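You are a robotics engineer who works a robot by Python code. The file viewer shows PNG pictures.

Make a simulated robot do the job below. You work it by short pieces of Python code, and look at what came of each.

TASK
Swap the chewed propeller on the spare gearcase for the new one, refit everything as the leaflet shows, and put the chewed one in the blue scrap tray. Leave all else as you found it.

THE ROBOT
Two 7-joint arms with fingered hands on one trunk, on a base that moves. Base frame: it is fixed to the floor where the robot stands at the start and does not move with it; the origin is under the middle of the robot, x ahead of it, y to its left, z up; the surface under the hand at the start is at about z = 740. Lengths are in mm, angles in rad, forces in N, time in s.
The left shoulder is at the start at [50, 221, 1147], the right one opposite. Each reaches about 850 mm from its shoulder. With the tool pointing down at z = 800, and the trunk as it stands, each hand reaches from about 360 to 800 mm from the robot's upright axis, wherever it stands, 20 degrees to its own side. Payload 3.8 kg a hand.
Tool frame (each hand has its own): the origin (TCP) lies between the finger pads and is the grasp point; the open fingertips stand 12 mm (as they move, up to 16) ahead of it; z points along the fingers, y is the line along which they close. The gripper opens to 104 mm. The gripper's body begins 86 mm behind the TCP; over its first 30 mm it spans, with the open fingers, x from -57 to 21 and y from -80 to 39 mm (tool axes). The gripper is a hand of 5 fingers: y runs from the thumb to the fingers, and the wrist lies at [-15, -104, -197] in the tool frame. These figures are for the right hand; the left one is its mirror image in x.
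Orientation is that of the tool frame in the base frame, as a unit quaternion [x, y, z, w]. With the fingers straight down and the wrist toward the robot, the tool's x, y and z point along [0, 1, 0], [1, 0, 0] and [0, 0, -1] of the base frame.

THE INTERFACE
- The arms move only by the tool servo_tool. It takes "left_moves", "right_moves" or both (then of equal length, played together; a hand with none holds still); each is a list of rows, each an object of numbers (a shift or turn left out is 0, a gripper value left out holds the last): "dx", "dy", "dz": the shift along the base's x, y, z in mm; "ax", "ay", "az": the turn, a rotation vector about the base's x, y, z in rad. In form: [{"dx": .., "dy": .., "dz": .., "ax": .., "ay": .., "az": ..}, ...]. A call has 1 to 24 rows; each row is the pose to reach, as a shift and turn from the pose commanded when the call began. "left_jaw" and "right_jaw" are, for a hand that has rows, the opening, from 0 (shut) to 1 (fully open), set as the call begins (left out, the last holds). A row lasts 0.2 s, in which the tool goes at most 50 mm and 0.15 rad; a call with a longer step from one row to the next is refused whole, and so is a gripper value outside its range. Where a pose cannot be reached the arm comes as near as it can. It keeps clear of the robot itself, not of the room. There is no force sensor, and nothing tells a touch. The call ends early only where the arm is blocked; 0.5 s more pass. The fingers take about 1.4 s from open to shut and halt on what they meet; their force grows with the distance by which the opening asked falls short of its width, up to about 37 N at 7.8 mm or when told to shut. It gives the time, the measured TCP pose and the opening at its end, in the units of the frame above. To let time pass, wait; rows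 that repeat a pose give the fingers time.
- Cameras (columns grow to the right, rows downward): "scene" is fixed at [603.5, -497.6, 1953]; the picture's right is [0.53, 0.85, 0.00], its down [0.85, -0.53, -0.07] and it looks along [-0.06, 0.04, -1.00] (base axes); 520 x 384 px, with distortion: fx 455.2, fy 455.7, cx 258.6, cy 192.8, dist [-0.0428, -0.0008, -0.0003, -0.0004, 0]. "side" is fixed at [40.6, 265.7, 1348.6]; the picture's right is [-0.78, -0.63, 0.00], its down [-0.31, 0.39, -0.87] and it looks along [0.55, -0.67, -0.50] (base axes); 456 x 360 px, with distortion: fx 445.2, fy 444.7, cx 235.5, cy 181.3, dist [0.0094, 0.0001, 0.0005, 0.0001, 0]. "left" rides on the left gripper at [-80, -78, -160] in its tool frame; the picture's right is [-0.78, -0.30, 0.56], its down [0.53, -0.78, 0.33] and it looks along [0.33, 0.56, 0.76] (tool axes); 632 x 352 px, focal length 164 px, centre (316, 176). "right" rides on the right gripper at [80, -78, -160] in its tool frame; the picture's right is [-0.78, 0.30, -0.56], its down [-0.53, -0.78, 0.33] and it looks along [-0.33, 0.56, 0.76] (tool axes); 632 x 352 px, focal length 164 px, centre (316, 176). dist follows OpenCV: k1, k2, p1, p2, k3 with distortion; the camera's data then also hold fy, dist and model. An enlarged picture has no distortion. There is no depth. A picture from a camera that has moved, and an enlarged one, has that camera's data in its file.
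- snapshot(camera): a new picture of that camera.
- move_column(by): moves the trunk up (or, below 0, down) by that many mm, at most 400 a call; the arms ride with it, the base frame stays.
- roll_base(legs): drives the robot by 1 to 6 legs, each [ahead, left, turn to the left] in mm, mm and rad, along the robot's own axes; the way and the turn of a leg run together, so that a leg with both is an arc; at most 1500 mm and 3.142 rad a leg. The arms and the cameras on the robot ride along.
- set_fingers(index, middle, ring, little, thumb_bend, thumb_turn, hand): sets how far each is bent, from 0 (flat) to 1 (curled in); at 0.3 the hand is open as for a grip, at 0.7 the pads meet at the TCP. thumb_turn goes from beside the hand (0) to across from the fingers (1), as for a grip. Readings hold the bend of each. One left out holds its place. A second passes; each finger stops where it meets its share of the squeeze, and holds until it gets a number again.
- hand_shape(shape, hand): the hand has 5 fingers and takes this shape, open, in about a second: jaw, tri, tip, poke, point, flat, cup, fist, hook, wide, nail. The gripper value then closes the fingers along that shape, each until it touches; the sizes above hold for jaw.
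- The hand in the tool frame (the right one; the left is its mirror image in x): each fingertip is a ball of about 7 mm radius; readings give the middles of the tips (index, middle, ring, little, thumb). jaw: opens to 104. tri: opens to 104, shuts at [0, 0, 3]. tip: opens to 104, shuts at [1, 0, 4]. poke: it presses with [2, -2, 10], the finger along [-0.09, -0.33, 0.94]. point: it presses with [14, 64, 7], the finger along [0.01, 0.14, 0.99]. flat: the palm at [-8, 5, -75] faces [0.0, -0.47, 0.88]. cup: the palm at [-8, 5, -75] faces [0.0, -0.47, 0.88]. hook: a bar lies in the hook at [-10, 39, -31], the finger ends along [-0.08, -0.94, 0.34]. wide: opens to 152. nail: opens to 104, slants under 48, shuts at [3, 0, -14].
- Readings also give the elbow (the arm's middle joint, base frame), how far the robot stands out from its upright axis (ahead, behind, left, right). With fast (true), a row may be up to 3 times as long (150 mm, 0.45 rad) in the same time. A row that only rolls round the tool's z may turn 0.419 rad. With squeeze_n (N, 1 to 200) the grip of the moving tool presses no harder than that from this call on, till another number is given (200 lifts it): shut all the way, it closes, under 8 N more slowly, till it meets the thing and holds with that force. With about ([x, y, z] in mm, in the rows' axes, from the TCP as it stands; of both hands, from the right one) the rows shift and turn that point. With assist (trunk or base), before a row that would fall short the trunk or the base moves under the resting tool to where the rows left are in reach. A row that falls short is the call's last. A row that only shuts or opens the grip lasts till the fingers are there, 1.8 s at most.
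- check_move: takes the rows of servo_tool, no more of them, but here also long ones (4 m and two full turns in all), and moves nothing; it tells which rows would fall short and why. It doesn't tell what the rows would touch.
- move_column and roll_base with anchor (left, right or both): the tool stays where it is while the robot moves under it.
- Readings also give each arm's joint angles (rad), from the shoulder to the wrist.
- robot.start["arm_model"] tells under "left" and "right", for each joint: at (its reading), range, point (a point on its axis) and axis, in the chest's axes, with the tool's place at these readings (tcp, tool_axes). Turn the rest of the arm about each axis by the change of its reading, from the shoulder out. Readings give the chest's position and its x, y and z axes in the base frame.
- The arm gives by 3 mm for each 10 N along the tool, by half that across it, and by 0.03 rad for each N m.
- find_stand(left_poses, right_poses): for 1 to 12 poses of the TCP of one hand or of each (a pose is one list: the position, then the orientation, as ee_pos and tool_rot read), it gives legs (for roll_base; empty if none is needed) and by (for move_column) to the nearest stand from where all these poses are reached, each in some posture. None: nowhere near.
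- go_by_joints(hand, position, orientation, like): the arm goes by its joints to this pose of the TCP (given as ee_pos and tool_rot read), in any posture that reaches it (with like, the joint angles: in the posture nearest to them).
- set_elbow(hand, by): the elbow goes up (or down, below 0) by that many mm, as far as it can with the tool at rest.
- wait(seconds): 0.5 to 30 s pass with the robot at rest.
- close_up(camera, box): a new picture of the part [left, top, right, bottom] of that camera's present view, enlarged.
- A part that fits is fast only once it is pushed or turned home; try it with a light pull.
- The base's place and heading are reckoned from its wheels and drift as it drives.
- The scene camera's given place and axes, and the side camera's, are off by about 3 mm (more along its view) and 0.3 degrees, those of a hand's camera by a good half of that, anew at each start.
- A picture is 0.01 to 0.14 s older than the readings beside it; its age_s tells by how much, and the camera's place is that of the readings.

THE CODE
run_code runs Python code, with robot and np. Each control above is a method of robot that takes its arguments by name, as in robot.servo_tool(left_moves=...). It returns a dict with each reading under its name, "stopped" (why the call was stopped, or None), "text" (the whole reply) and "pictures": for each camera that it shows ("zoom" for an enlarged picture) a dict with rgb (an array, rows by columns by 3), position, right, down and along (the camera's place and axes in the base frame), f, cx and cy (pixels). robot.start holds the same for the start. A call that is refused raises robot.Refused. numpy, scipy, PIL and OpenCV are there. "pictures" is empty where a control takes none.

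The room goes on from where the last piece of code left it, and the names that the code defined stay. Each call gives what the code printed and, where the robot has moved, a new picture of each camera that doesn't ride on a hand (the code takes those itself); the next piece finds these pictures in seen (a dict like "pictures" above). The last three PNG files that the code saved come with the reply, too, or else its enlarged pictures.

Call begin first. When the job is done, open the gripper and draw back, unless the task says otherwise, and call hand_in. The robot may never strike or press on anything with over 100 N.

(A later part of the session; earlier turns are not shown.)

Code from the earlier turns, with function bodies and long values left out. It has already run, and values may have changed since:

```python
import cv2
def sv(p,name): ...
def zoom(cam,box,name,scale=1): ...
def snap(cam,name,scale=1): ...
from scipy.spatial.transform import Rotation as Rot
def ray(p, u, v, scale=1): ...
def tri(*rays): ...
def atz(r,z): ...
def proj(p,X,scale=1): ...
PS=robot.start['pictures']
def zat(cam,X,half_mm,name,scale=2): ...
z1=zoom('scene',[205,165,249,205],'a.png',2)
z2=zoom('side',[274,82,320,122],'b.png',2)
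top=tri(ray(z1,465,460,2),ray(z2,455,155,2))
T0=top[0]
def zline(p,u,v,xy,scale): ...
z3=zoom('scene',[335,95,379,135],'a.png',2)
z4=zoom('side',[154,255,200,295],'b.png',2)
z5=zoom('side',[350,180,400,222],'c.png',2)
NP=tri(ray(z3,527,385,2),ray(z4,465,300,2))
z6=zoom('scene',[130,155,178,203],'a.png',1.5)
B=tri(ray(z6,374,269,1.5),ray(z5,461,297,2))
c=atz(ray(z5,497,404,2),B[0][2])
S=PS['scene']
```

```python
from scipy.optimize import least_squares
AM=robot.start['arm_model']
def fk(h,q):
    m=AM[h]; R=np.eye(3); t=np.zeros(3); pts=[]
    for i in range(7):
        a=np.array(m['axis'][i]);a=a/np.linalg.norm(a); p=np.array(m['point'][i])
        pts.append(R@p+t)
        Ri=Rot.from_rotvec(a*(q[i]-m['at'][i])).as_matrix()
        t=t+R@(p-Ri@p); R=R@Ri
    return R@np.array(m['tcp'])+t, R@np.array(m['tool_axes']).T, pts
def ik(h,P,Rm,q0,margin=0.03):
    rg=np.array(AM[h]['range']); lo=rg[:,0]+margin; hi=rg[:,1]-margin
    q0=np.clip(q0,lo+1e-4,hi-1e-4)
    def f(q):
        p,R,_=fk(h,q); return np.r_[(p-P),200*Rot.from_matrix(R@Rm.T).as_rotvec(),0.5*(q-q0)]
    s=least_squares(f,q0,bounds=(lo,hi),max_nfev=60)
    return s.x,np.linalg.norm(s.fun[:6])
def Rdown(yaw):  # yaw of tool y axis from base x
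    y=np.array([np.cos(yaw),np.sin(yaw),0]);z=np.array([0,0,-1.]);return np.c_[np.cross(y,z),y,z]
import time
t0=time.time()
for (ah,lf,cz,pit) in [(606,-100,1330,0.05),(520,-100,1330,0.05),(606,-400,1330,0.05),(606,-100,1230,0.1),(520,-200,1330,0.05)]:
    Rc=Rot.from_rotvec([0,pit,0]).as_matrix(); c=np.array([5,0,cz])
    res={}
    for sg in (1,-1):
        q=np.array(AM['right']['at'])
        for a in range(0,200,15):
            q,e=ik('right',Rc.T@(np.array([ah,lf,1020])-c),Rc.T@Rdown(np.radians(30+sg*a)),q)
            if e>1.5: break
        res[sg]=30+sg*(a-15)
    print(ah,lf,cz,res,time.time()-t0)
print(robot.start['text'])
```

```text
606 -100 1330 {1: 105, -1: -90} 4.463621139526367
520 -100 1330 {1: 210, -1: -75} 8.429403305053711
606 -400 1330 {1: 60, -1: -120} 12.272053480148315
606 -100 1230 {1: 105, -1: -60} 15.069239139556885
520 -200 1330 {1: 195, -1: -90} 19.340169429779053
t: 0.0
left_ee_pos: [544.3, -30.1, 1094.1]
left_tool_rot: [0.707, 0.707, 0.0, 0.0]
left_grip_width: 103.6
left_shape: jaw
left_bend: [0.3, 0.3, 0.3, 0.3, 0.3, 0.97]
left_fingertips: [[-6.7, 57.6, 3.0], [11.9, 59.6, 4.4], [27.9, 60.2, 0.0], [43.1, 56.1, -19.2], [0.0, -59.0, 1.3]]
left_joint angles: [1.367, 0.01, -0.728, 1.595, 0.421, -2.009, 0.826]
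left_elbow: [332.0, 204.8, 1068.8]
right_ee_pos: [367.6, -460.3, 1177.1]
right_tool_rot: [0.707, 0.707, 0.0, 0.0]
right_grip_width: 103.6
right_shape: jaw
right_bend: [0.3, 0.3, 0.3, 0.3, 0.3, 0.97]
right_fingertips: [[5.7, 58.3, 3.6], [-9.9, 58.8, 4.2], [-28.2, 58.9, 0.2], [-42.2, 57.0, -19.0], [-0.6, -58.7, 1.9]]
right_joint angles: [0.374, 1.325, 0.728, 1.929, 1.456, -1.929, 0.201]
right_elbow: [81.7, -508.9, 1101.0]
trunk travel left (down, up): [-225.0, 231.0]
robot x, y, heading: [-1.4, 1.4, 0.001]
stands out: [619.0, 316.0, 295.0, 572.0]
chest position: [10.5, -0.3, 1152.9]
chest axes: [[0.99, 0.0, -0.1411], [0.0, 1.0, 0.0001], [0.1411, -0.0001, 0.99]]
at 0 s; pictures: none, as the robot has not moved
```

```python
st=robot.start
def show(r,keys=('ee_pos','tool_rot','grip_width'),hands=('left','right')):
    global st
    st=r
    s='t=%.1f stopped=%s '%(r['t'],r['stopped'])
    for h in hands:
        s+=' | '+h+' '+' '.join(str(r[h+'_'+k]) for k in keys)
    print(s)
r=robot.move_column(by=160); print(r['text']); st=r
```

```text
t: 2.5
left_ee_pos: [543.6, -30.2, 1253.3]
left_tool_rot: [0.707, 0.707, 0.0, 0.0]
left_grip_width: 103.6
left_shape: jaw
left_bend: [0.3, 0.3, 0.3, 0.3, 0.3, 0.97]
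left_fingertips: [[-6.7, 57.6, 3.0], [11.9, 59.6, 4.4], [27.9, 60.2, 0.0], [43.1, 56.1, -19.2], [0.0, -59.0, 1.3]]
left_joint angles: [1.187, -0.106, -0.597, 1.45, 0.223, -1.943, 0.654]
left_elbow: [291.9, 172.0, 1224.7]
right_ee_pos: [367.8, -461.7, 1336.7]
right_tool_rot: [0.707, 0.707, 0.0, -0.002]
right_grip_width: 103.6
right_shape: jaw
right_bend: [0.3, 0.3, 0.3, 0.3, 0.3, 0.97]
right_fingertips: [[5.7, 58.3, 3.6], [-9.9, 58.8, 4.2], [-28.2, 58.9, 0.2], [-42.2, 57.0, -19.0], [-0.6, -58.7, 1.9]]
right_joint angles: [0.506, 1.316, 0.407, 1.857, 1.393, -1.874, 0.188]
right_elbow: [67.4, -508.7, 1271.9]
trunk travel left (down, up): [-385.0, 71.0]
robot x, y, heading: [-1.4, 1.4, 0.001]
stands out: [619.0, 316.0, 295.0, 571.0]
chest position: [-25.6, 0.1, 1314.2]
chest axes: [[0.9999, 0.0, -0.0157], [0.0, 1.0, 0.0003], [0.0157, -0.0003, 0.9999]]
at 3 s; pictures: scene, side
```

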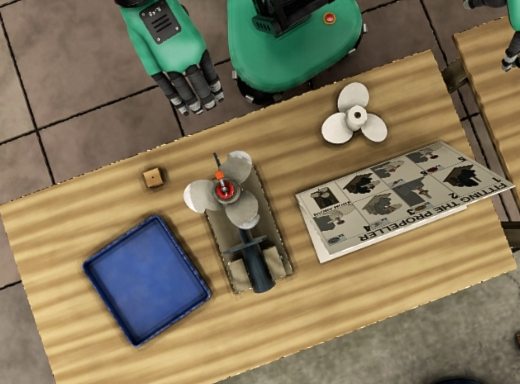

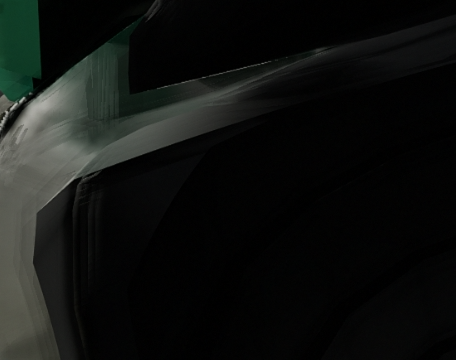

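```python
pr=snap('right','a.png',2)
zoom('scene',[0,0,300,220],'b.png',2)
for uv in [(0,205),(441,48)]: print(atz(ray(PS['scene'],*uv),747))
for uv in [(158,214),(213,297),(137,347),(81,265)]: print(atz(ray(PS['scene'],*uv),775))
```

```text
[  192.01 -1060.02   747.  ]
[461.39 182.87 747.  ]
[ 442.85 -704.61  775.  ]
[ 699.03 -695.23  775.  ]
[ 704.1  -927.15  775.  ]
[ 449.37 -942.8   775.  ]
at 3 s; pictures: a.png, b.png
```

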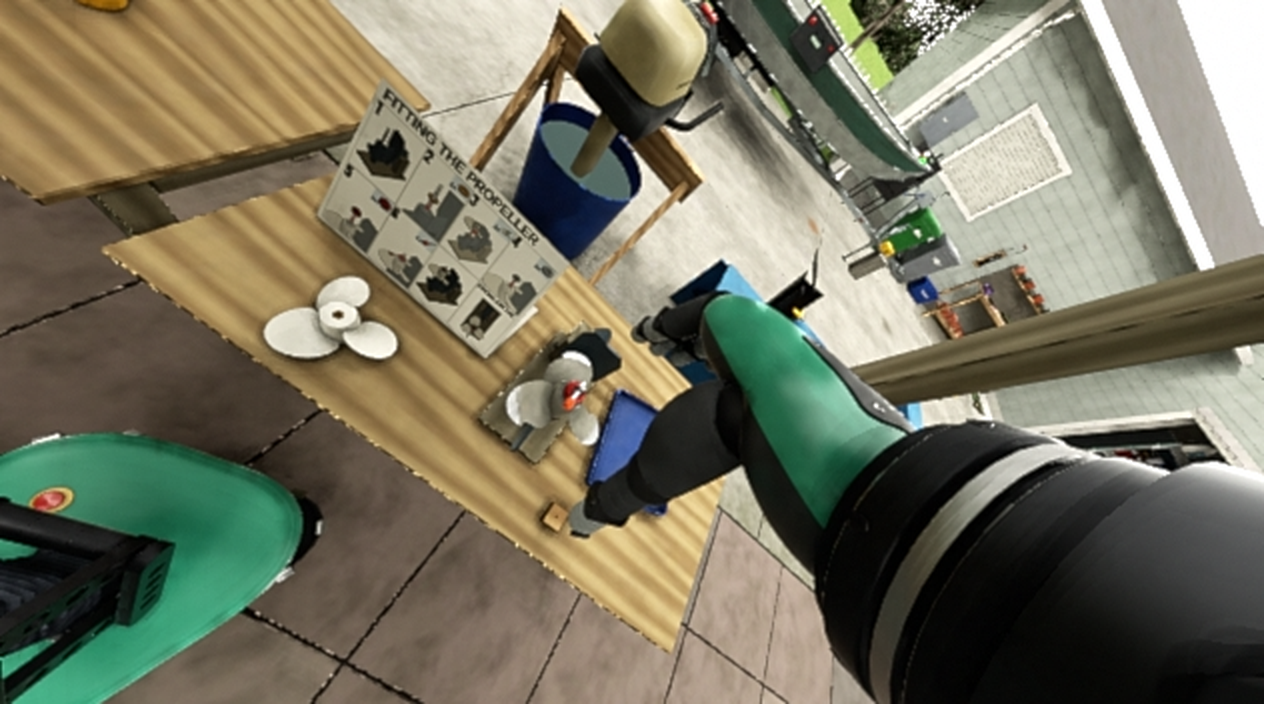

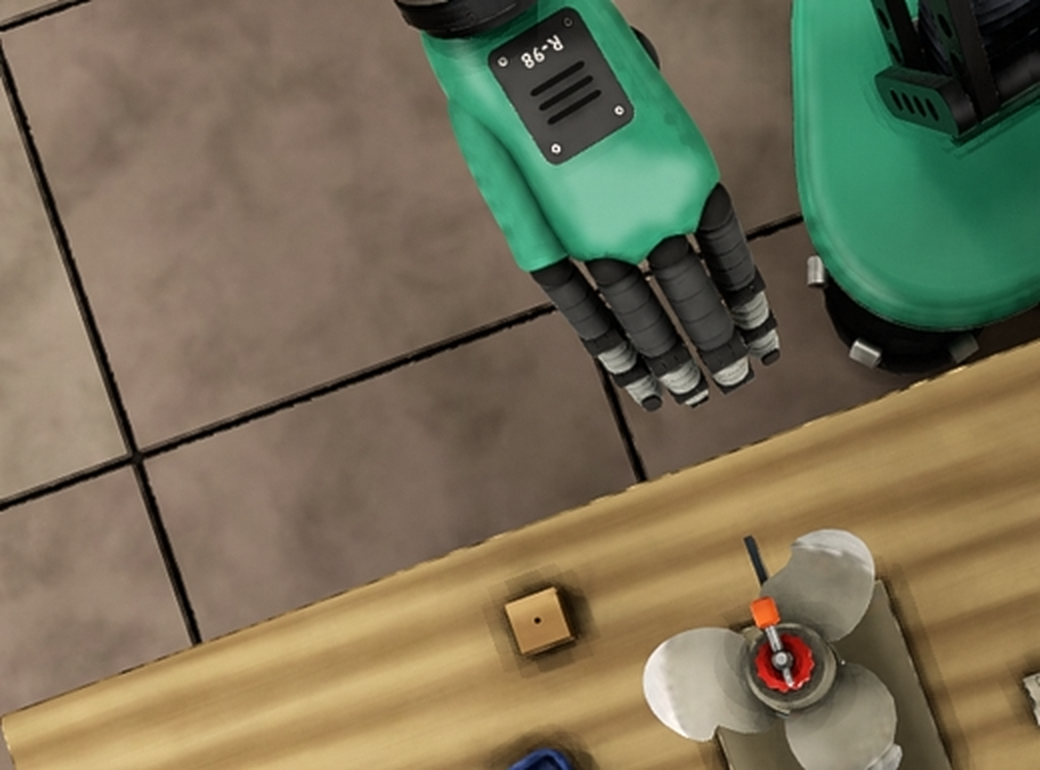

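```python
r=robot.roll_base(legs=[[0,0,-0.213],[55,-345,0]]); print(r['text']); st=r
```

```text
t: 6.6
left_ee_pos: [504.2, -504.4, 1252.2]
left_tool_rot: [0.778, 0.628, 0.0, 0.001]
left_grip_width: 103.6
left_shape: jaw
left_bend: [0.3, 0.3, 0.3, 0.3, 0.3, 0.97]
left_fingertips: [[-6.7, 57.6, 3.0], [11.9, 59.6, 4.4], [27.9, 60.2, 0.0], [43.1, 56.1, -19.2], [0.0, -59.0, 1.3]]
left_joint angles: [1.189, -0.108, -0.597, 1.45, 0.223, -1.941, 0.656]
left_elbow: [298.4, -253.5, 1228.1]
right_ee_pos: [240.2, -890.0, 1337.3]
right_tool_rot: [0.779, 0.627, 0.0, -0.001]
right_grip_width: 103.7
right_shape: jaw
right_bend: [0.3, 0.3, 0.3, 0.3, 0.3, 0.97]
right_fingertips: [[5.7, 58.3, 3.6], [-9.9, 58.8, 4.2], [-28.2, 58.9, 0.2], [-42.2, 57.0, -19.0], [-0.6, -58.7, 1.9]]
right_joint angles: [0.51, 1.321, 0.403, 1.855, 1.395, -1.873, 0.19]
right_elbow: [-64.7, -866.3, 1274.5]
trunk travel left (down, up): [-384.0, 72.0]
robot x, y, heading: [-19.8, -358.9, -0.215]
stands out: [619.0, 331.0, 335.0, 572.0]
chest position: [-46.8, -355.7, 1313.6]
chest axes: [[0.9772, -0.2119, -0.0155], [0.2119, 0.9773, 0.0009], [0.015, -0.0042, 0.9999]]
at 7 s; pictures: scene, side
```

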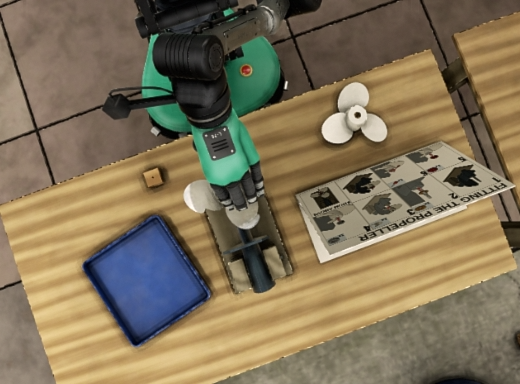

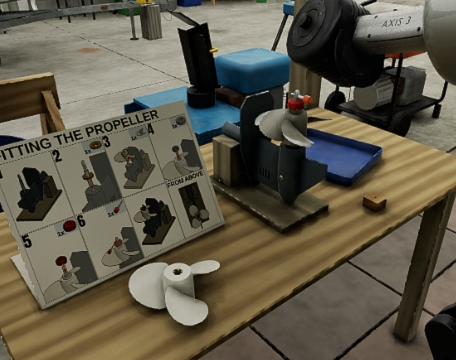

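```python
def jaw(h,v,n=1,sq=None):
    kw={h+'_moves':[{'dx':0}]*n,h+'_jaw':float(v)}
    if sq is not None: kw['squeeze_n']=sq
    r=robot.servo_tool(**kw); global st; st=r; return r
for sh in ['tip','tri','nail']:
    r=robot.hand_shape(shape=sh,hand='right')
    print(sh,r['right_grip_width'],r['right_bend'],r['right_fingertips'])
    for v in [0.5,0.3,0.13]:
        r=jaw('right',v); print('  ',v,r['right_grip_width'],r['right_bend'],r['right_fingertips'])
print(r['text']); print(r['pictures'].keys())
```

```text
tip 97.6 [0.31, 0.92, 0.92, 0.92, 0.3, 0.97] [[-0.2, 58.7, 2.2], [-8.4, -2.9, -45.2], [-24.4, -6.4, -50.1], [-36.6, -9.2, -56.2], [-0.6, -58.7, 1.9]]
   0.5 51.9 [0.5, 0.93, 0.95, 0.96, 0.5, 1.0] [[0.5, 32.6, 3.2], [-9.3, -4.5, -47.1], [-24.5, -7.6, -55.3], [-37.4, -7.8, -62.5], [-0.1, -33.6, 3.2]]
   0.3 29.3 [0.59, 0.93, 0.95, 0.96, 0.59, 1.0] [[0.3, 22.4, 4.9], [-7.6, -4.5, -46.3], [-24.5, -7.6, -55.3], [-35.7, -8.7, -62.1], [0.1, -21.8, 2.8]]
   0.13 12.4 [0.71, 0.95, 0.97, 0.98, 0.66, 1.0] [[2.1, 6.4, 0.9], [-9.2, -4.3, -50.2], [-25.0, -7.1, -57.3], [-35.7, -9.0, -64.9], [0.7, -4.8, 1.2]]
tri 97.1 [0.3, 0.35, 0.95, 0.96, 0.33, 0.97] [[7.5, 57.4, 3.8], [-10.2, 52.8, 4.9], [-25.1, -7.4, -55.0], [-37.3, -8.2, -62.0], [0.3, -59.5, 2.9]]
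   0.5 51.7 [0.5, 0.5, 0.95, 0.96, 0.5, 1.0] [[9.1, 33.0, 3.9], [-9.1, 32.9, 3.9], [-25.1, -7.4, -55.0], [-36.3, -8.9, -61.5], [-0.1, -34.1, 2.9]]
   0.3 28.8 [0.58, 0.59, 0.95, 0.96, 0.6, 1.0] [[9.0, 23.2, 4.1], [-8.9, 21.8, 3.0], [-25.1, -7.4, -55.0], [-36.4, -7.9, -62.8], [-0.2, -23.5, 3.0]]
   0.13 13.6 [0.66, 0.67, 0.96, 0.97, 0.65, 1.0] [[7.1, 12.0, 4.6], [-9.1, 12.3, 3.2], [-25.1, -6.8, -56.9], [-36.5, -7.8, -63.2], [-0.2, -10.0, 1.7]]
nail 94.0 [0.31, 0.91, 0.95, 0.96, 0.34, 1.0] [[1.4, 56.9, 2.9], [-9.0, -4.2, -42.8], [-24.7, -7.0, -54.8], [-36.8, -8.2, -61.8], [1.4, -57.7, 2.2]]
   0.5 34.3 [0.7, 0.95, 0.97, 0.98, 0.4, 1.0] [[2.0, 19.5, -9.5], [-9.6, -3.7, -49.3], [-24.5, -6.7, -58.8], [-35.6, -8.1, -64.3], [1.6, -21.9, -13.2]]
   0.3 32.9 [0.7, 0.93, 0.95, 0.96, 0.5, 1.0] [[2.1, 22.8, -13.7], [-8.8, -3.9, -47.4], [-25.1, -8.0, -54.9], [-36.1, -8.4, -61.8], [3.1, -24.1, -14.6]]
   0.13 13.9 [0.73, 0.93, 0.95, 0.96, 0.5, 1.0] [[3.1, 13.9, -13.5], [-9.6, -3.5, -47.1], [-25.1, -8.0, -54.9], [-37.1, -7.9, -60.7], [2.9, -13.8, -15.1]]
t: 21.5
left_ee_pos: [503.6, -503.2, 1253.3]
left_tool_rot: [0.778, 0.628, 0.0, 0.001]
left_grip_width: 103.6
left_shape: jaw
left_bend: [0.3, 0.3, 0.3, 0.3, 0.3, 0.97]
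left_fingertips: [[-6.7, 57.6, 3.0], [11.9, 59.6, 4.4], [27.9, 60.2, 0.0], [43.1, 56.1, -19.2], [0.0, -59.0, 1.3]]
left_joint angles: [1.189, -0.108, -0.597, 1.45, 0.223, -1.941, 0.656]
left_elbow: [298.2, -250.0, 1226.0]
right_ee_pos: [239.9, -889.1, 1338.1]
right_tool_rot: [0.779, 0.628, 0.001, -0.001]
right_grip_width: 13.9
right_shape: nail
right_bend: [0.73, 0.93, 0.95, 0.96, 0.5, 1.0]
right_fingertips: [[3.1, 13.9, -13.5], [-9.6, -3.5, -47.1], [-25.1, -8.0, -54.9], [-37.1, -7.9, -60.7], [2.9, -13.8, -15.1]]
right_joint angles: [0.51, 1.321, 0.403, 1.855, 1.395, -1.873, 0.19]
right_elbow: [-64.7, -866.3, 1274.5]
right joints allow a turn about the tool's z of: [2.443, -1.047]
trunk travel left (down, up): [-384.0, 72.0]
robot x, y, heading: [-19.8, -358.7, -0.215]
stands out: [619.0, 331.0, 335.0, 571.0]
chest position: [-46.8, -355.4, 1313.5]
chest axes: [[0.9772, -0.2118, -0.0152], [0.2119, 0.9773, 0.0001], [0.0148, -0.0034, 0.9999]]
dict_keys([])
at 22 s; pictures: scene, side
```

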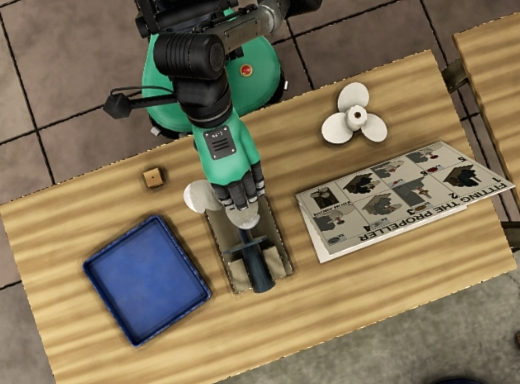

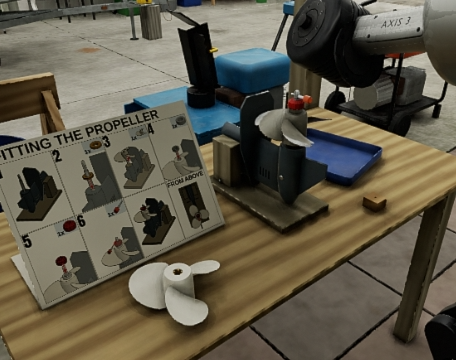

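```python
HD=np.radians(-12.2)
AH=np.array([np.cos(HD),np.sin(HD),0]); LF=np.array([-np.sin(HD),np.cos(HD),0]); UP=np.array([0,0,1.])
def pose(h,r=None):
    r=r or st
    return np.array(r[h+'_ee_pos'],float),Rot.from_quat(r[h+'_tool_rot']).as_matrix()
CMD={h:pose(h) for h in('left','right')}
def mkrows(h,P,R,step=30,astep=0.12,frm=None,nmin=1):
    p0,R0=frm or CMD[h]
    d=np.array(P,float)-p0; rv=Rot.from_matrix(R@R0.T).as_rotvec()
    n=max(nmin,int(np.ceil(np.linalg.norm(d)/step)),int(np.ceil(np.linalg.norm(rv)/astep)))
    return d,rv,n
def row(d,rv): return dict(dx=float(d[0]),dy=float(d[1]),dz=float(d[2]),ax=float(rv[0]),ay=float(rv[1]),az=float(rv[2]))
def chk(h,P,R):
    d,rv,n=mkrows(h,P,R); r=robot.check_move(**{h+'_moves':[row(d,rv)]}); return r['text']
def move(h,P=None,R=None,step=30,astep=0.12,quiet=False,**kw):
    global st
    p0,R0=CMD[h]
    P=p0 if P is None else np.array(P,float); R=R0 if R is None else R
    d,rv,n=mkrows(h,P,R,step,astep); done=0
    while done<n:
        k=min(24,n-done)
        rows=[row(d*i/n,rv*i/n) for i in range(1,k+1)]
        r=robot.servo_tool(**{h+'_moves':rows},**kw); st=r; done+=k
        CMD[h]=(p0+d*done/n,Rot.from_rotvec(rv*done/n).as_matrix()@R0)
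        if r['stopped']:
            print('STOPPED',r['stopped']); CMD[h]=pose(h); break
    p,Rm=pose(h)
    if not quiet: print(h,'t=%.1f'%r['t'],'pos',p,'err',p-P,'roterr',np.degrees(Rot.from_matrix(Rm@R.T).as_rotvec()),'w',r[h+'_grip_width'])
    return r
def rel(h,d,**kw): return move(h,CMD[h][0]+np.array(d,float),**kw)
r=robot.hand_shape(shape='tri',hand='left'); st=r
zl=zat('left',T0,60,'a.png')
print(proj(zl,T0,2))
snap('left','b.png',2);
```

```text
[633.18 355.06]
at 22 s; pictures: scene, side, a.png, b.png
```

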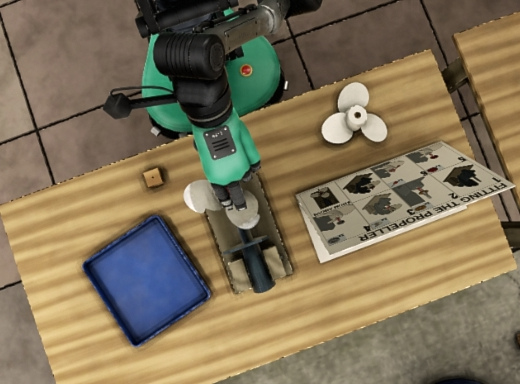

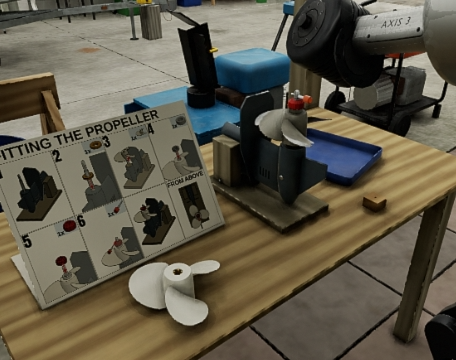

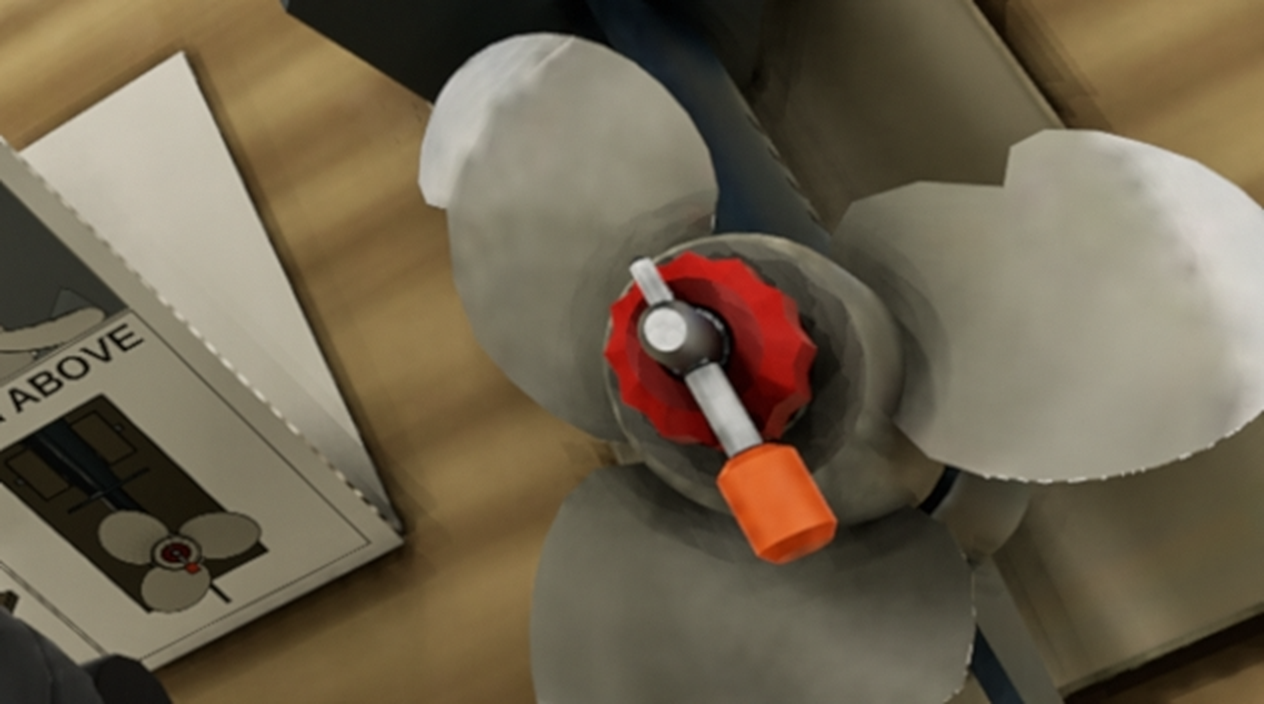

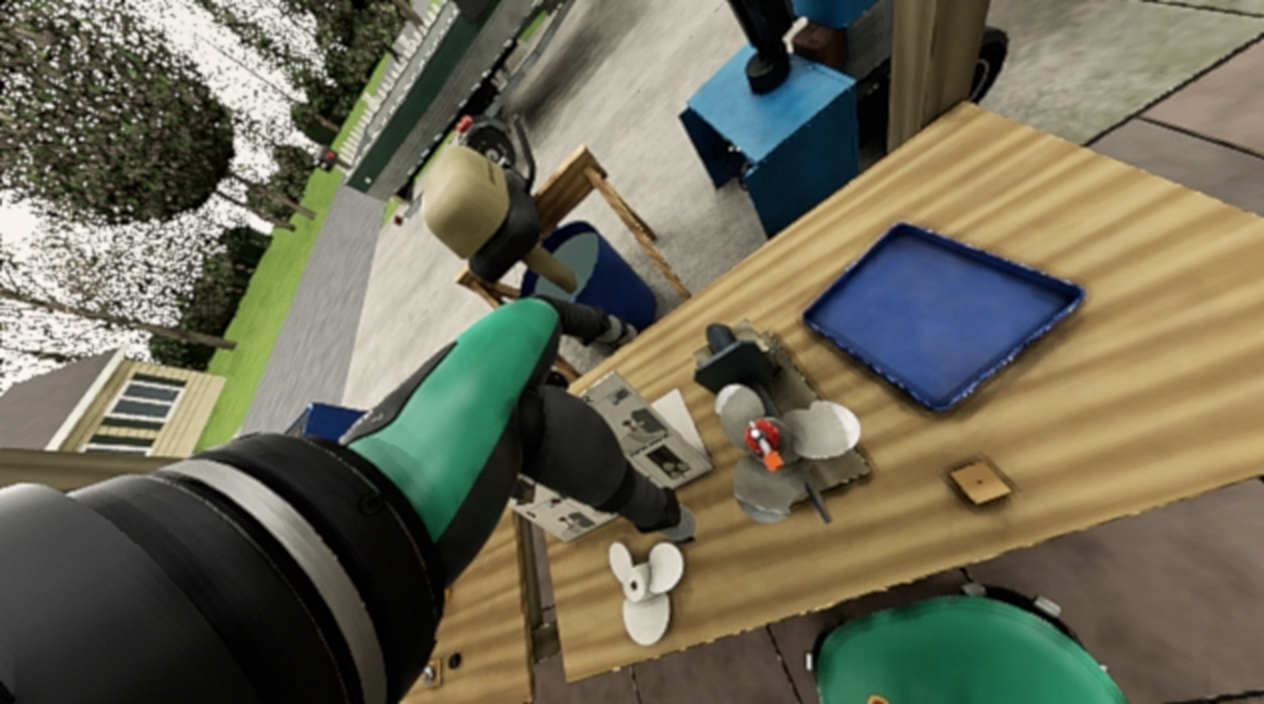

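```python
obsL=[ray(zl,665,328,2)]
print('shaft top by left cam at z',atz(obsL[0],T0[2]), 'knob end',atz(ray(zl,802,541,2),1038.2),'tip',atz(ray(zl,640,264,2),1038))
K=np.array([478.6,-511.9,1038.3])
def RA(th,roll=0):
    z=np.cos(th)*AH-np.sin(th)*UP; y=LF; R=np.c_[np.cross(y,z),y,z]
    return R@Rot.from_rotvec([0,0,roll]).as_matrix()
def chest(): return np.array(st['chest position']),np.array(st['chest axes']).T
def ikb(h,P,R,q0=None,margin=0.03):
    c,Rc=chest(); q0=np.array(st[h+'_joint angles']) if q0 is None else q0
    q,e=ik(h,Rc.T@(np.array(P)-c),Rc.T@R,q0,margin); pts=fk(h,q)[2]
    return q,e,Rc@pts[3]+c,Rc@pts[5]+c
for th in (0,0.3):
  for roll in (0,0.5):
    print(th,roll,ikb('left',K,RA(th,roll)))
    print(chk('left',K-60*AH,RA(th,roll)))
```

```text
shaft top by left cam at z [ 508.03 -525.42 1048.7 ] knob end [ 471.44 -518.59 1038.2 ] tip [ 522.05 -528.27 1038.  ]
0 0 (array([ 0.24, -0.33, -0.78,  1.26, -1.57, -1.44,  2.97]), np.float64(24.806931283412844), array([  92.8 , -275.63, 1054.6 ]), array([ 259.17, -559.78, 1049.34]))
left hand would fall short: row 1 (row 1: joint 7 at its end (1 is at the shoulder); short by 7.0 mm and 0.07 rad; the last pose is in reach with the trunk moved by -50.0 mm; with assist the robot looks for a place from which the rows are in reach)
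left fingertips at the last pose, as now bent (base frame): [[434.0, -444.0, 1048.0], [436.0, -443.0, 1030.0], [368.0, -496.0, 1014.0], [362.0, -498.0, 1003.0], [409.0, -558.0, 1039.0]]
0 0.5 (array([ 0.69, -0.13, -1.46,  0.98, -1.11, -1.85,  2.96]), np.float64(0.024701156187152882), array([ 200.86, -252.13, 1091.82]), array([ 267.95, -552.62,  974.92]))
every row is in reach
left fingertips at the last pose, as now bent (base frame): [[432.0, -455.0, 1075.0], [435.0, -446.0, 1059.0], [371.0, -483.0, 1014.0], [366.0, -480.0, 1003.0], [410.0, -551.0, 1011.0]]
0.3 0 (array([ 0.62, -0.15, -1.18,  1.26, -0.84, -1.84,  2.95]), np.float64(0.005175488949698133), array([ 191.29, -252.88, 1085.47]), array([ 267.94, -573.14, 1082.11]))
every row is in reach
left fingertips at the last pose, as now bent (base frame): [[437.0, -444.0, 1047.0], [433.0, -443.0, 1029.0], [363.0, -495.0, 1030.0], [354.0, -496.0, 1021.0], [409.0, -558.0, 1038.0]]
0.3 0.5 (array([ 0.62, -0.06, -1.3 ,  1.26, -1.03, -1.77,  2.62]), np.float64(0.022306072591142336), array([ 196.48, -230.03, 1079.65]), array([ 258.27, -550.55, 1036.06]))
every row is in reach
left fingertips at the last pose, as now bent (base frame): [[442.0, -457.0, 1072.0], [441.0, -447.0, 1057.0], [366.0, -482.0, 1030.0], [358.0, -478.0, 1021.0], [402.0, -549.0, 1011.0]]
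at 22 s; pictures: scene, side
```

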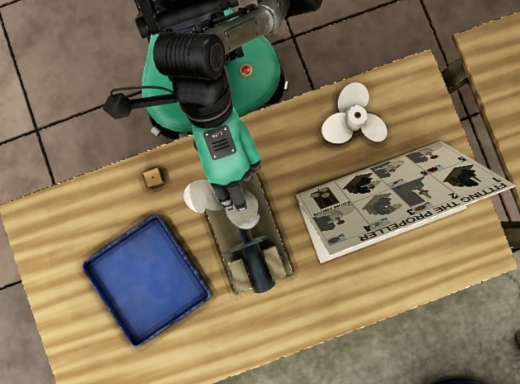

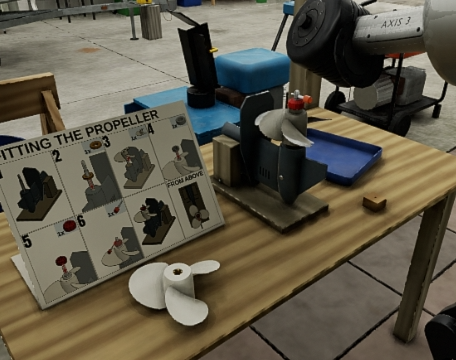

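```python
def segdist(a,b,c,d):
    ts=np.linspace(0,1,30); P=a+np.outer(ts,b-a); u=(d-c); s=np.clip((P-c)@u/(u@u),0,1); return np.min(np.linalg.norm(P-(c+np.outer(s,u)),axis=1))
rg=np.array(AM['left']['range'])
q=np.array([0.69,-0.13,-1.46,0.98,-1.11,-1.85,2.96])
def ikm(h,P,R,q0,dz=0,w=8):
    c,Rc=chest(); c=c+[0,0,dz]; Pp=Rc.T@(np.array(P)-c); Rm=Rc.T@R
    rg=np.array(AM[h]['range']); lo=rg[:,0]+.02; hi=rg[:,1]-.02; mid=(lo+hi)/2; half=(hi-lo)/2
    def f(q):
        p,R,_=fk(h,q); return np.r_[(p-Pp),200*Rot.from_matrix(R@Rm.T).as_rotvec(),w*((q-mid)/half)**3]
    s=least_squares(f,np.clip(q0,lo+1e-3,hi-1e-3),bounds=(lo,hi),max_nfev=40); pts=fk(h,s.x)[2]
    return s.x,np.linalg.norm(s.fun[:6]),[Rc@pts[i]+c for i in (1,3,5)]
SC=PS['side']['position']
for roll in (0.5,1.0,1.57,2.1,2.6,3.14,3.6):
    q,e,(sh,el,wr)=ikm('left',K,RA(0,roll),q)
    print(roll,q,round(e,1),'el',el.round(),'wr',wr.round(),'los',round(segdist(sh,el,SC,T0)),round(segdist(el,wr,SC,T0)))
```

```text
0.5 [ 0.46 -0.2  -1.09  0.99 -1.54 -1.65  2.9 ] 0.9 el [ 152. -257. 1065.] wr [ 268. -552.  976.] los 192 205
1.0 [ 0.47 -0.08 -1.17  1.01 -1.71 -1.57  2.57] 0.6 el [ 164. -226. 1059.] wr [ 276. -512.  943.] los 178 191
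1.57 [ 0.51  0.13 -1.28  1.18 -1.81 -1.38  2.14] 0.3 el [ 185. -169. 1060.] wr [ 289. -455.  934.] los 151 167
2.1 [ 0.59  0.34 -1.38  1.4  -1.77 -1.12  1.7 ] 0.1 el [ 209. -113. 1076.] wr [ 300. -406.  956.] los 119 139
2.6 [ 0.6   0.48 -1.34  1.61 -1.64 -0.76  1.18] 0.1 el [ 215.  -73. 1090.] wr [ 306. -375.  997.] los 104 129
3.14 [ 0.4   0.46 -1.01  1.79 -0.91 -0.35 -0.1 ] 0.0 el [ 177.  -66. 1067.] wr [ 308. -368. 1053.] los 133 117
3.6 [ 0.53  0.47 -1.08  1.87 -0.24 -0.64 -0.99] 0.0 el [ 204.  -72. 1082.] wr [ 304. -385. 1098.] los 113 102
at 22 s; pictures: none, as the robot has not moved
```

```python
RB=RA(0,np.pi); print(RB)
OFF=np.array([0.5,-7,0])
P1=K+OFF-100*AH+np.array([0,0,150])
d,rv,n=mkrows('left',P1,RB); print(d,rv,n)
print(robot.check_move(left_moves=[row(d*i/n,rv*i/n) for i in range(1,n+1)])['text'])
```

```text
[[ 0.   -0.21  0.98]
 [ 0.   -0.98 -0.21]
 [ 1.    0.    0.  ]]
[-122.24    5.43  -65.  ] [ 0.93 -1.44 -1.21] 18
every row is in reach
left fingertips at the last pose, as now bent (base frame): [[371.0, -556.0, 1180.0], [372.0, -557.0, 1198.0], [332.0, -481.0, 1214.0], [328.0, -477.0, 1225.0], [395.0, -441.0, 1189.0]]
at 22 s; pictures: scene, side
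```

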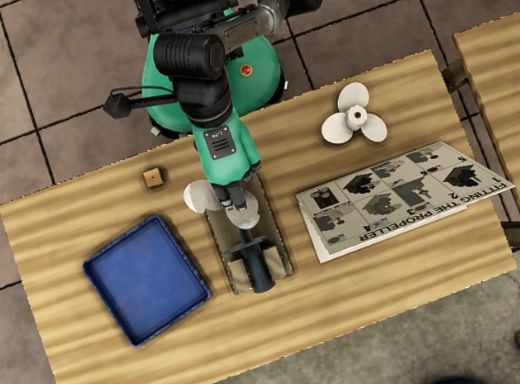

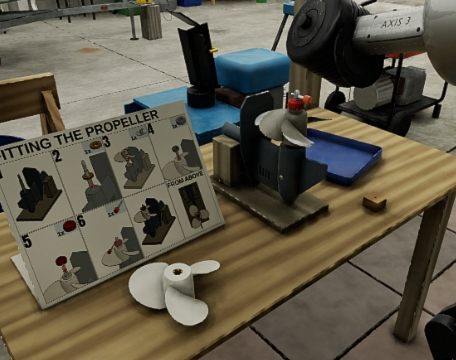

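```python
move('left',P1,RB)
jaw('left',0.3)
move('left',K+OFF-70*AH,RB)
print(st['text'])
zl=zat('left',T0+OFF,50,'a.png')
zs=zat('scene',K-35*AH,60,'b.png')
zd=zat('side',K-35*AH,60,'c.png')
```

```text
left t=26.6 pos [ 380.8 -497.7 1189.8] err [-0.56  0.07  1.5 ] roterr [ 0.07 -0.09  0.11] w 101.9
left t=30.1 pos [ 408.2 -503.7 1037.2] err [-2.48  0.41 -1.1 ] roterr [-0.08  0.01  0.1 ] w 30.4
t: 30.1
left_ee_pos: [408.2, -503.7, 1037.2]
left_tool_rot: [0.703, -0.074, 0.703, 0.075]
left_grip_width: 30.4
left_shape: tri
left_bend: [0.58, 0.58, 0.95, 0.96, 0.59, 1.0]
left_fingertips: [[-9.1, 22.5, 4.3], [8.7, 21.6, 3.0], [25.0, -6.9, -56.3], [36.2, -7.6, -61.4], [-0.1, -22.8, 3.3]]
left_joint angles: [1.073, 0.579, -1.901, 1.976, -0.908, -0.988, 0.408]
left_elbow: [284.4, -61.1, 1176.6]
right_ee_pos: [239.9, -889.0, 1338.2]
right_tool_rot: [0.779, 0.628, 0.0, -0.001]
right_grip_width: 13.8
right_shape: nail
right_bend: [0.73, 0.93, 0.95, 0.96, 0.5, 1.0]
right_fingertips: [[3.1, 13.9, -13.5], [-9.6, -3.5, -47.1], [-25.1, -8.0, -54.9], [-37.1, -7.9, -60.7], [3.1, -15.0, -15.4]]
right_joint angles: [0.51, 1.321, 0.401, 1.855, 1.395, -1.873, 0.19]
right_elbow: [-61.3, -870.6, 1270.5]
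left joints allow a turn about the tool's z of: [2.793, -2.793]
trunk travel left (down, up): [-384.0, 72.0]
robot x, y, heading: [-19.8, -358.7, -0.215]
stands out: [465.0, 331.0, 423.0, 571.0]
chest position: [-46.9, -355.2, 1314.4]
chest axes: [[0.9772, -0.2118, -0.0153], [0.2119, 0.9773, 0.0001], [0.0149, -0.0033, 0.9999]]
at 30 s; pictures: scene, side, a.png, b.png, c.png
```

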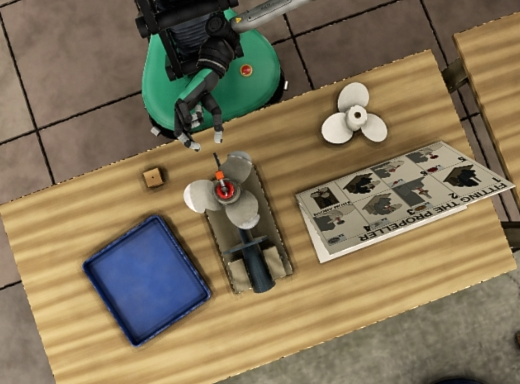

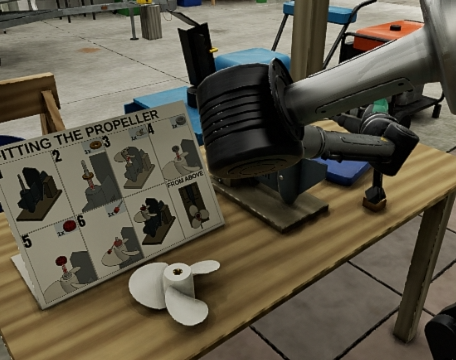

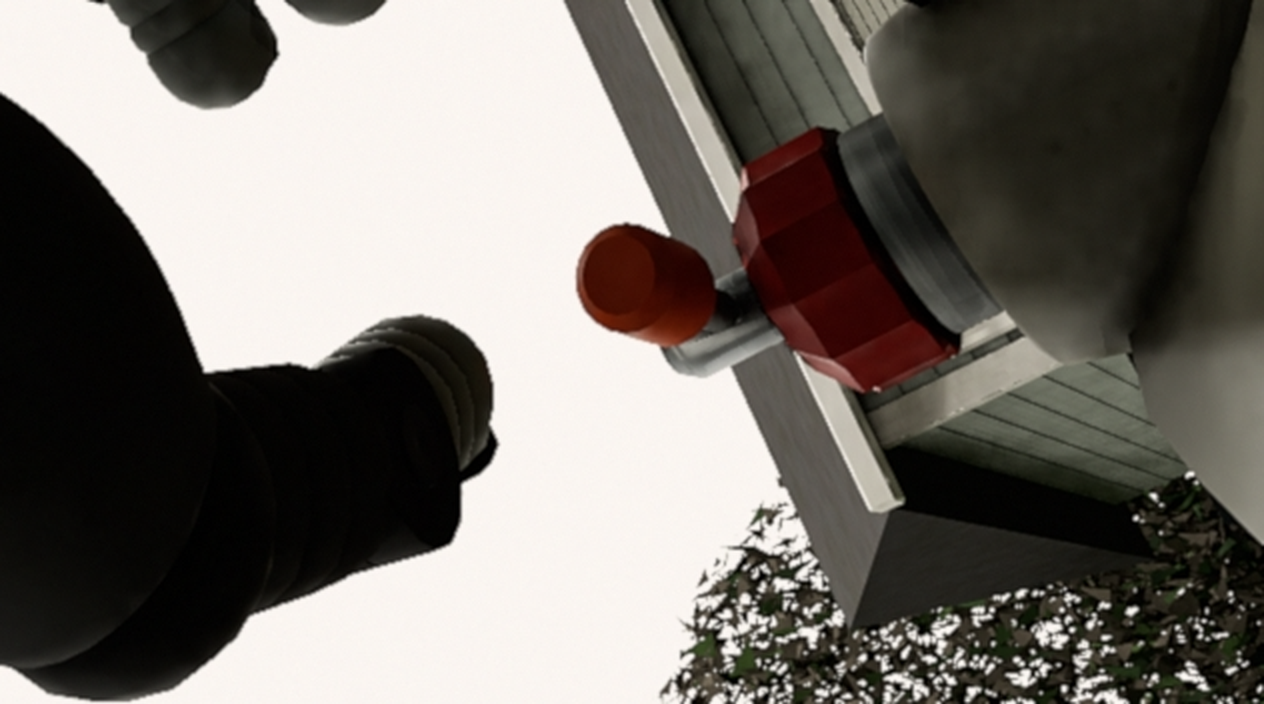

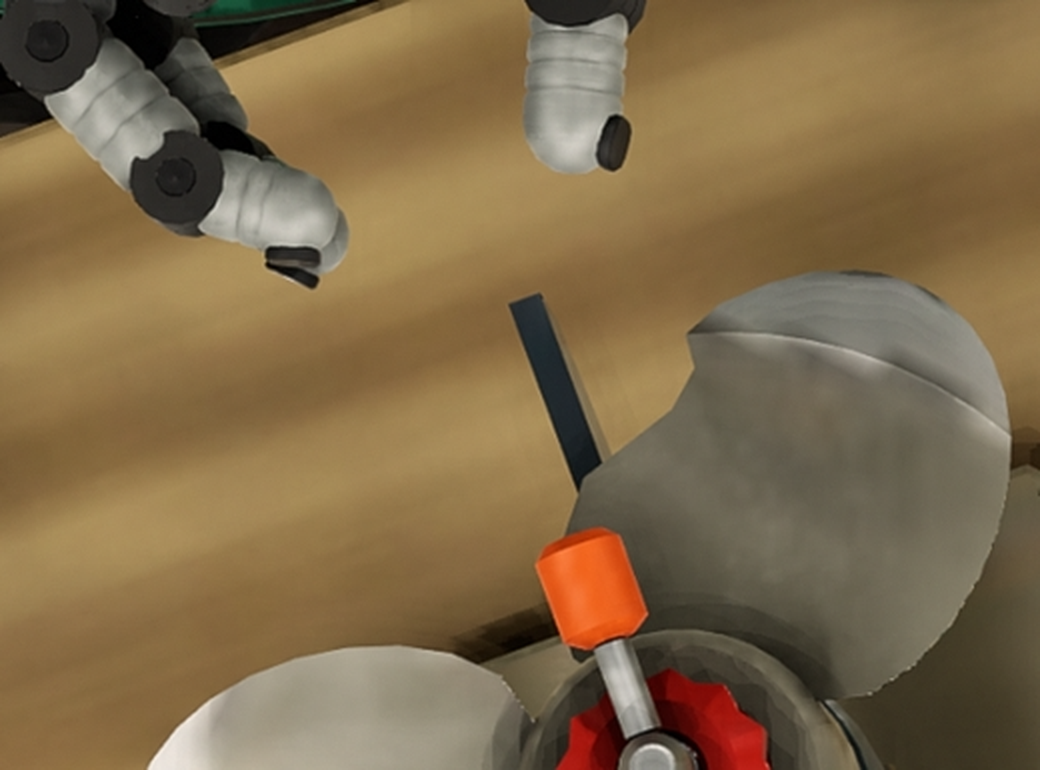

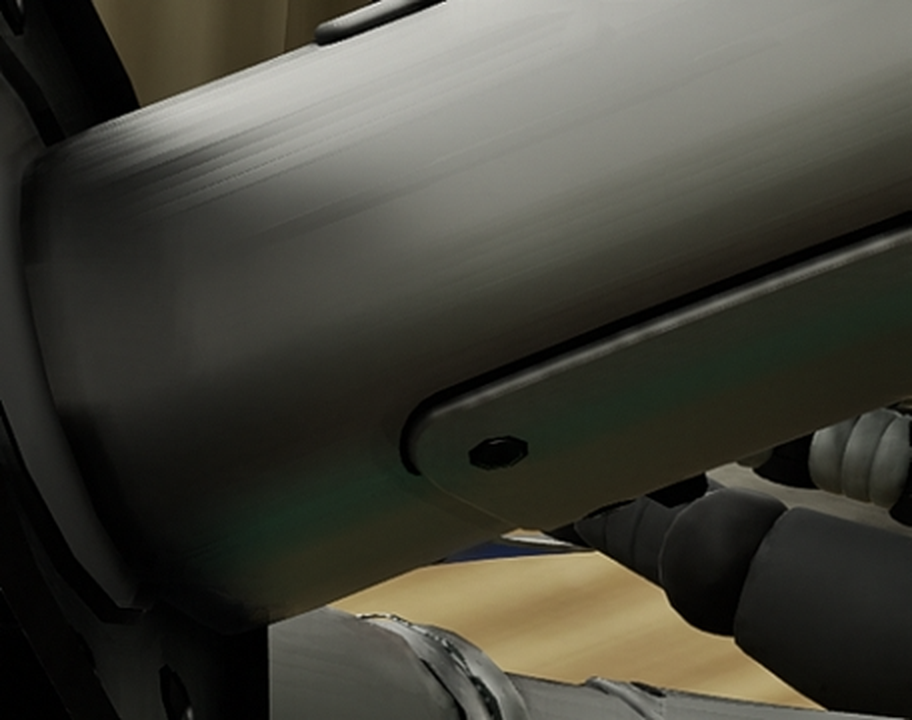

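```python
r=robot.set_elbow(hand='left',by=-130); st=r; print(r['stopped'],r['left_ee_pos'],r['left_elbow'],r['left_joint angles'])
print('knob end by left cam',tri(ray(zl,617,278,2),ray(zl_prev,802,541,2)) if 'zl_prev' in globals() else '')
o=ray(zl,617,278,2)
# first-view ray of the knob end rebuilt from its two known points
o1=(obsL[0][0],(np.array([471.44,-518.59,1038.2])-obsL[0][0])/np.linalg.norm(np.array([471.44,-518.59,1038.2])-obsL[0][0]))
print('knob end odo',tri(o,o1))
zs=zat('scene',K-35*AH,60,'b.png')
zd=zat('side',K-35*AH,60,'c.png')
```

```text
None [408.5, -504.5, 1037.8] [133.8, -49.6, 1055.2] [0.223, 0.494, -1.019, 1.977, -0.965, -0.438, -0.188]
knob end by left cam 
knob end odo (array([ 472.8 , -516.96, 1033.08]), [1.09, 1.09])
at 32 s; pictures: scene, side, b.png, c.png
```

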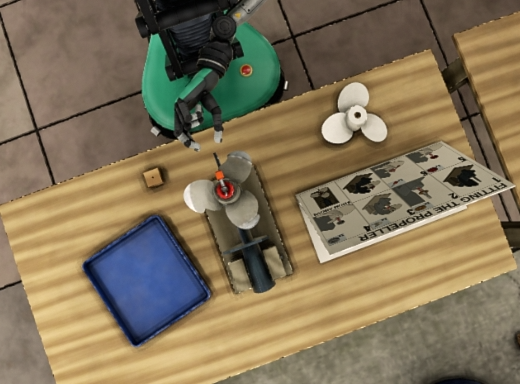

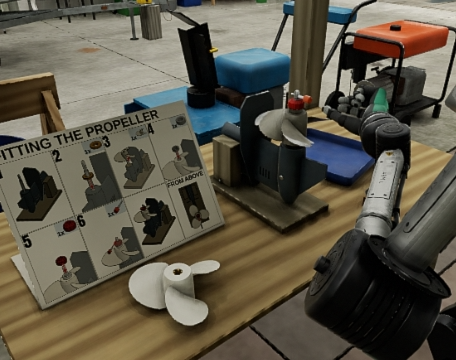

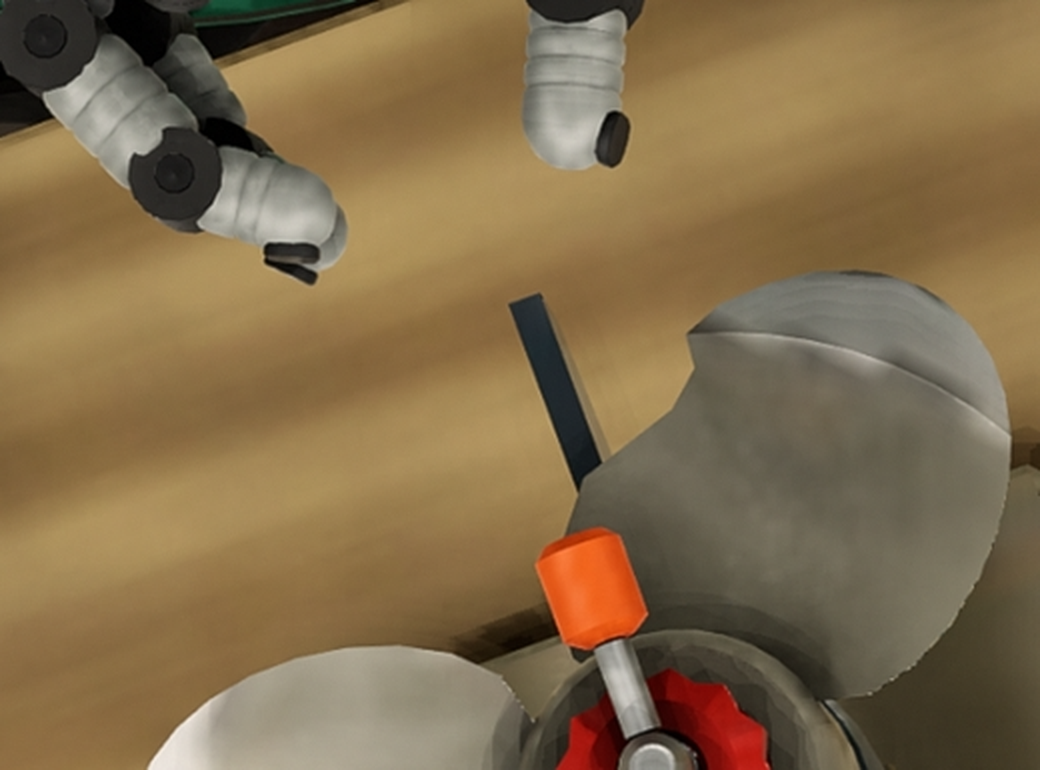

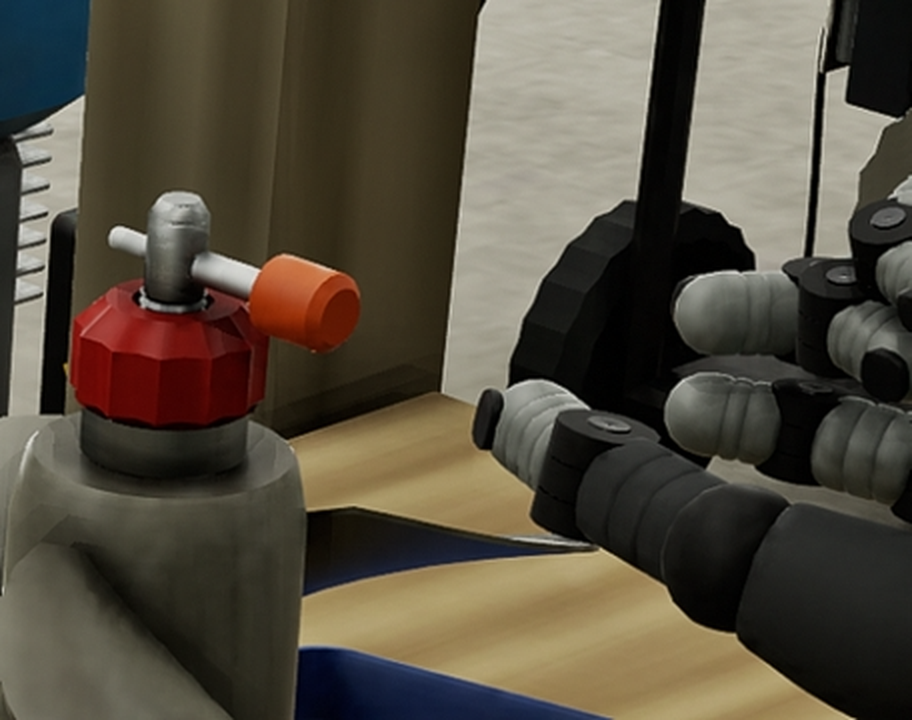

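```python
p,Rm=pose('left'); ft=np.array(st['left_fingertips'])
offs=[]
for i,a,b in [(0,(306,232),(707,415)),(1,(295,207),(716,313)),(4,(573,121),(535,424))]:
    X,e=tri(ray(zs,*a,2),ray(zd,*b,2)); o=p+Rm@ft[i]-X; offs.append(o); print(i,X,e,'odo-cam',o)
print(np.mean(offs,0))
print('knob end',tri(ray(zs,573,536,2),ray(zd,338,317,2)))
```

```text
0 [ 405.43 -520.58 1032.37] [0.53, 0.53] odo-cam [ 2.61 -6.82 -3.67]
1 [ 405.31 -519.42 1050.46] [0.75, 0.75] odo-cam [ 1.62 -6.83 -3.96]
4 [ 414.4  -476.05 1041.71] [0.26, 0.26] odo-cam [ 2.07 -6.84 -4.  ]
[ 2.1  -6.83 -3.88]
knob end (array([ 469.79, -509.94, 1037.95]), [0.93, 0.93])
at 32 s; pictures: none, as the robot has not moved
```

```python
OFFL=np.array([2.1,-6.8,-3.9]); K=np.array([478.6,-511.8,1038.1])
def fine(h,P,R=None,tol=0.5,it=3,**kw):
    # drive the measured pose onto P
    R=CMD[h][1] if R is None else R
    move(h,P,R,quiet=True,**kw)
    for i in range(it):
        p,Rm=pose(h); e=np.array(P)-p
        if np.linalg.norm(e)<tol or st['stopped']: break
        if np.linalg.norm(e)>6: print('large err',e); break
        move(h,CMD[h][0]+0.8*e,R,quiet=True)
    p,Rm=pose(h); print(h,'t=%.1f'%st['t'],'pos',p,'err',p-P,'cmd-pos',CMD[h][0]-p,'roterr',np.degrees(Rot.from_matrix(Rm@R.T).as_rotvec()),'w',st[h+'_grip_width'])
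G=K+OFFL-3*AH+1.5*LF
fine('left',G-25*AH,RB,step=15)
fine('left',G,RB,step=8)
print(st['left_elbow'])
zs=zat('scene',K,40,'b.png')
zd=zat('side',K,40,'c.png')
```

```text
left t=34.5 pos [ 453.  -510.1 1035.3] err [-0.65  1.12  1.1 ] cmd-pos [ 0.61 -0.2  -1.5 ] roterr [0.01 0.08 0.19] w 30.4
left t=37.3 pos [ 477.7 -516.2 1035.2] err [-0.38  0.3   1.  ] cmd-pos [ 0.75  0.42 -1.24] roterr [0.01 0.08 0.19] w 30.4
[163.0, -77.2, 1060.0]
at 37 s; pictures: scene, side, b.png, c.png
```

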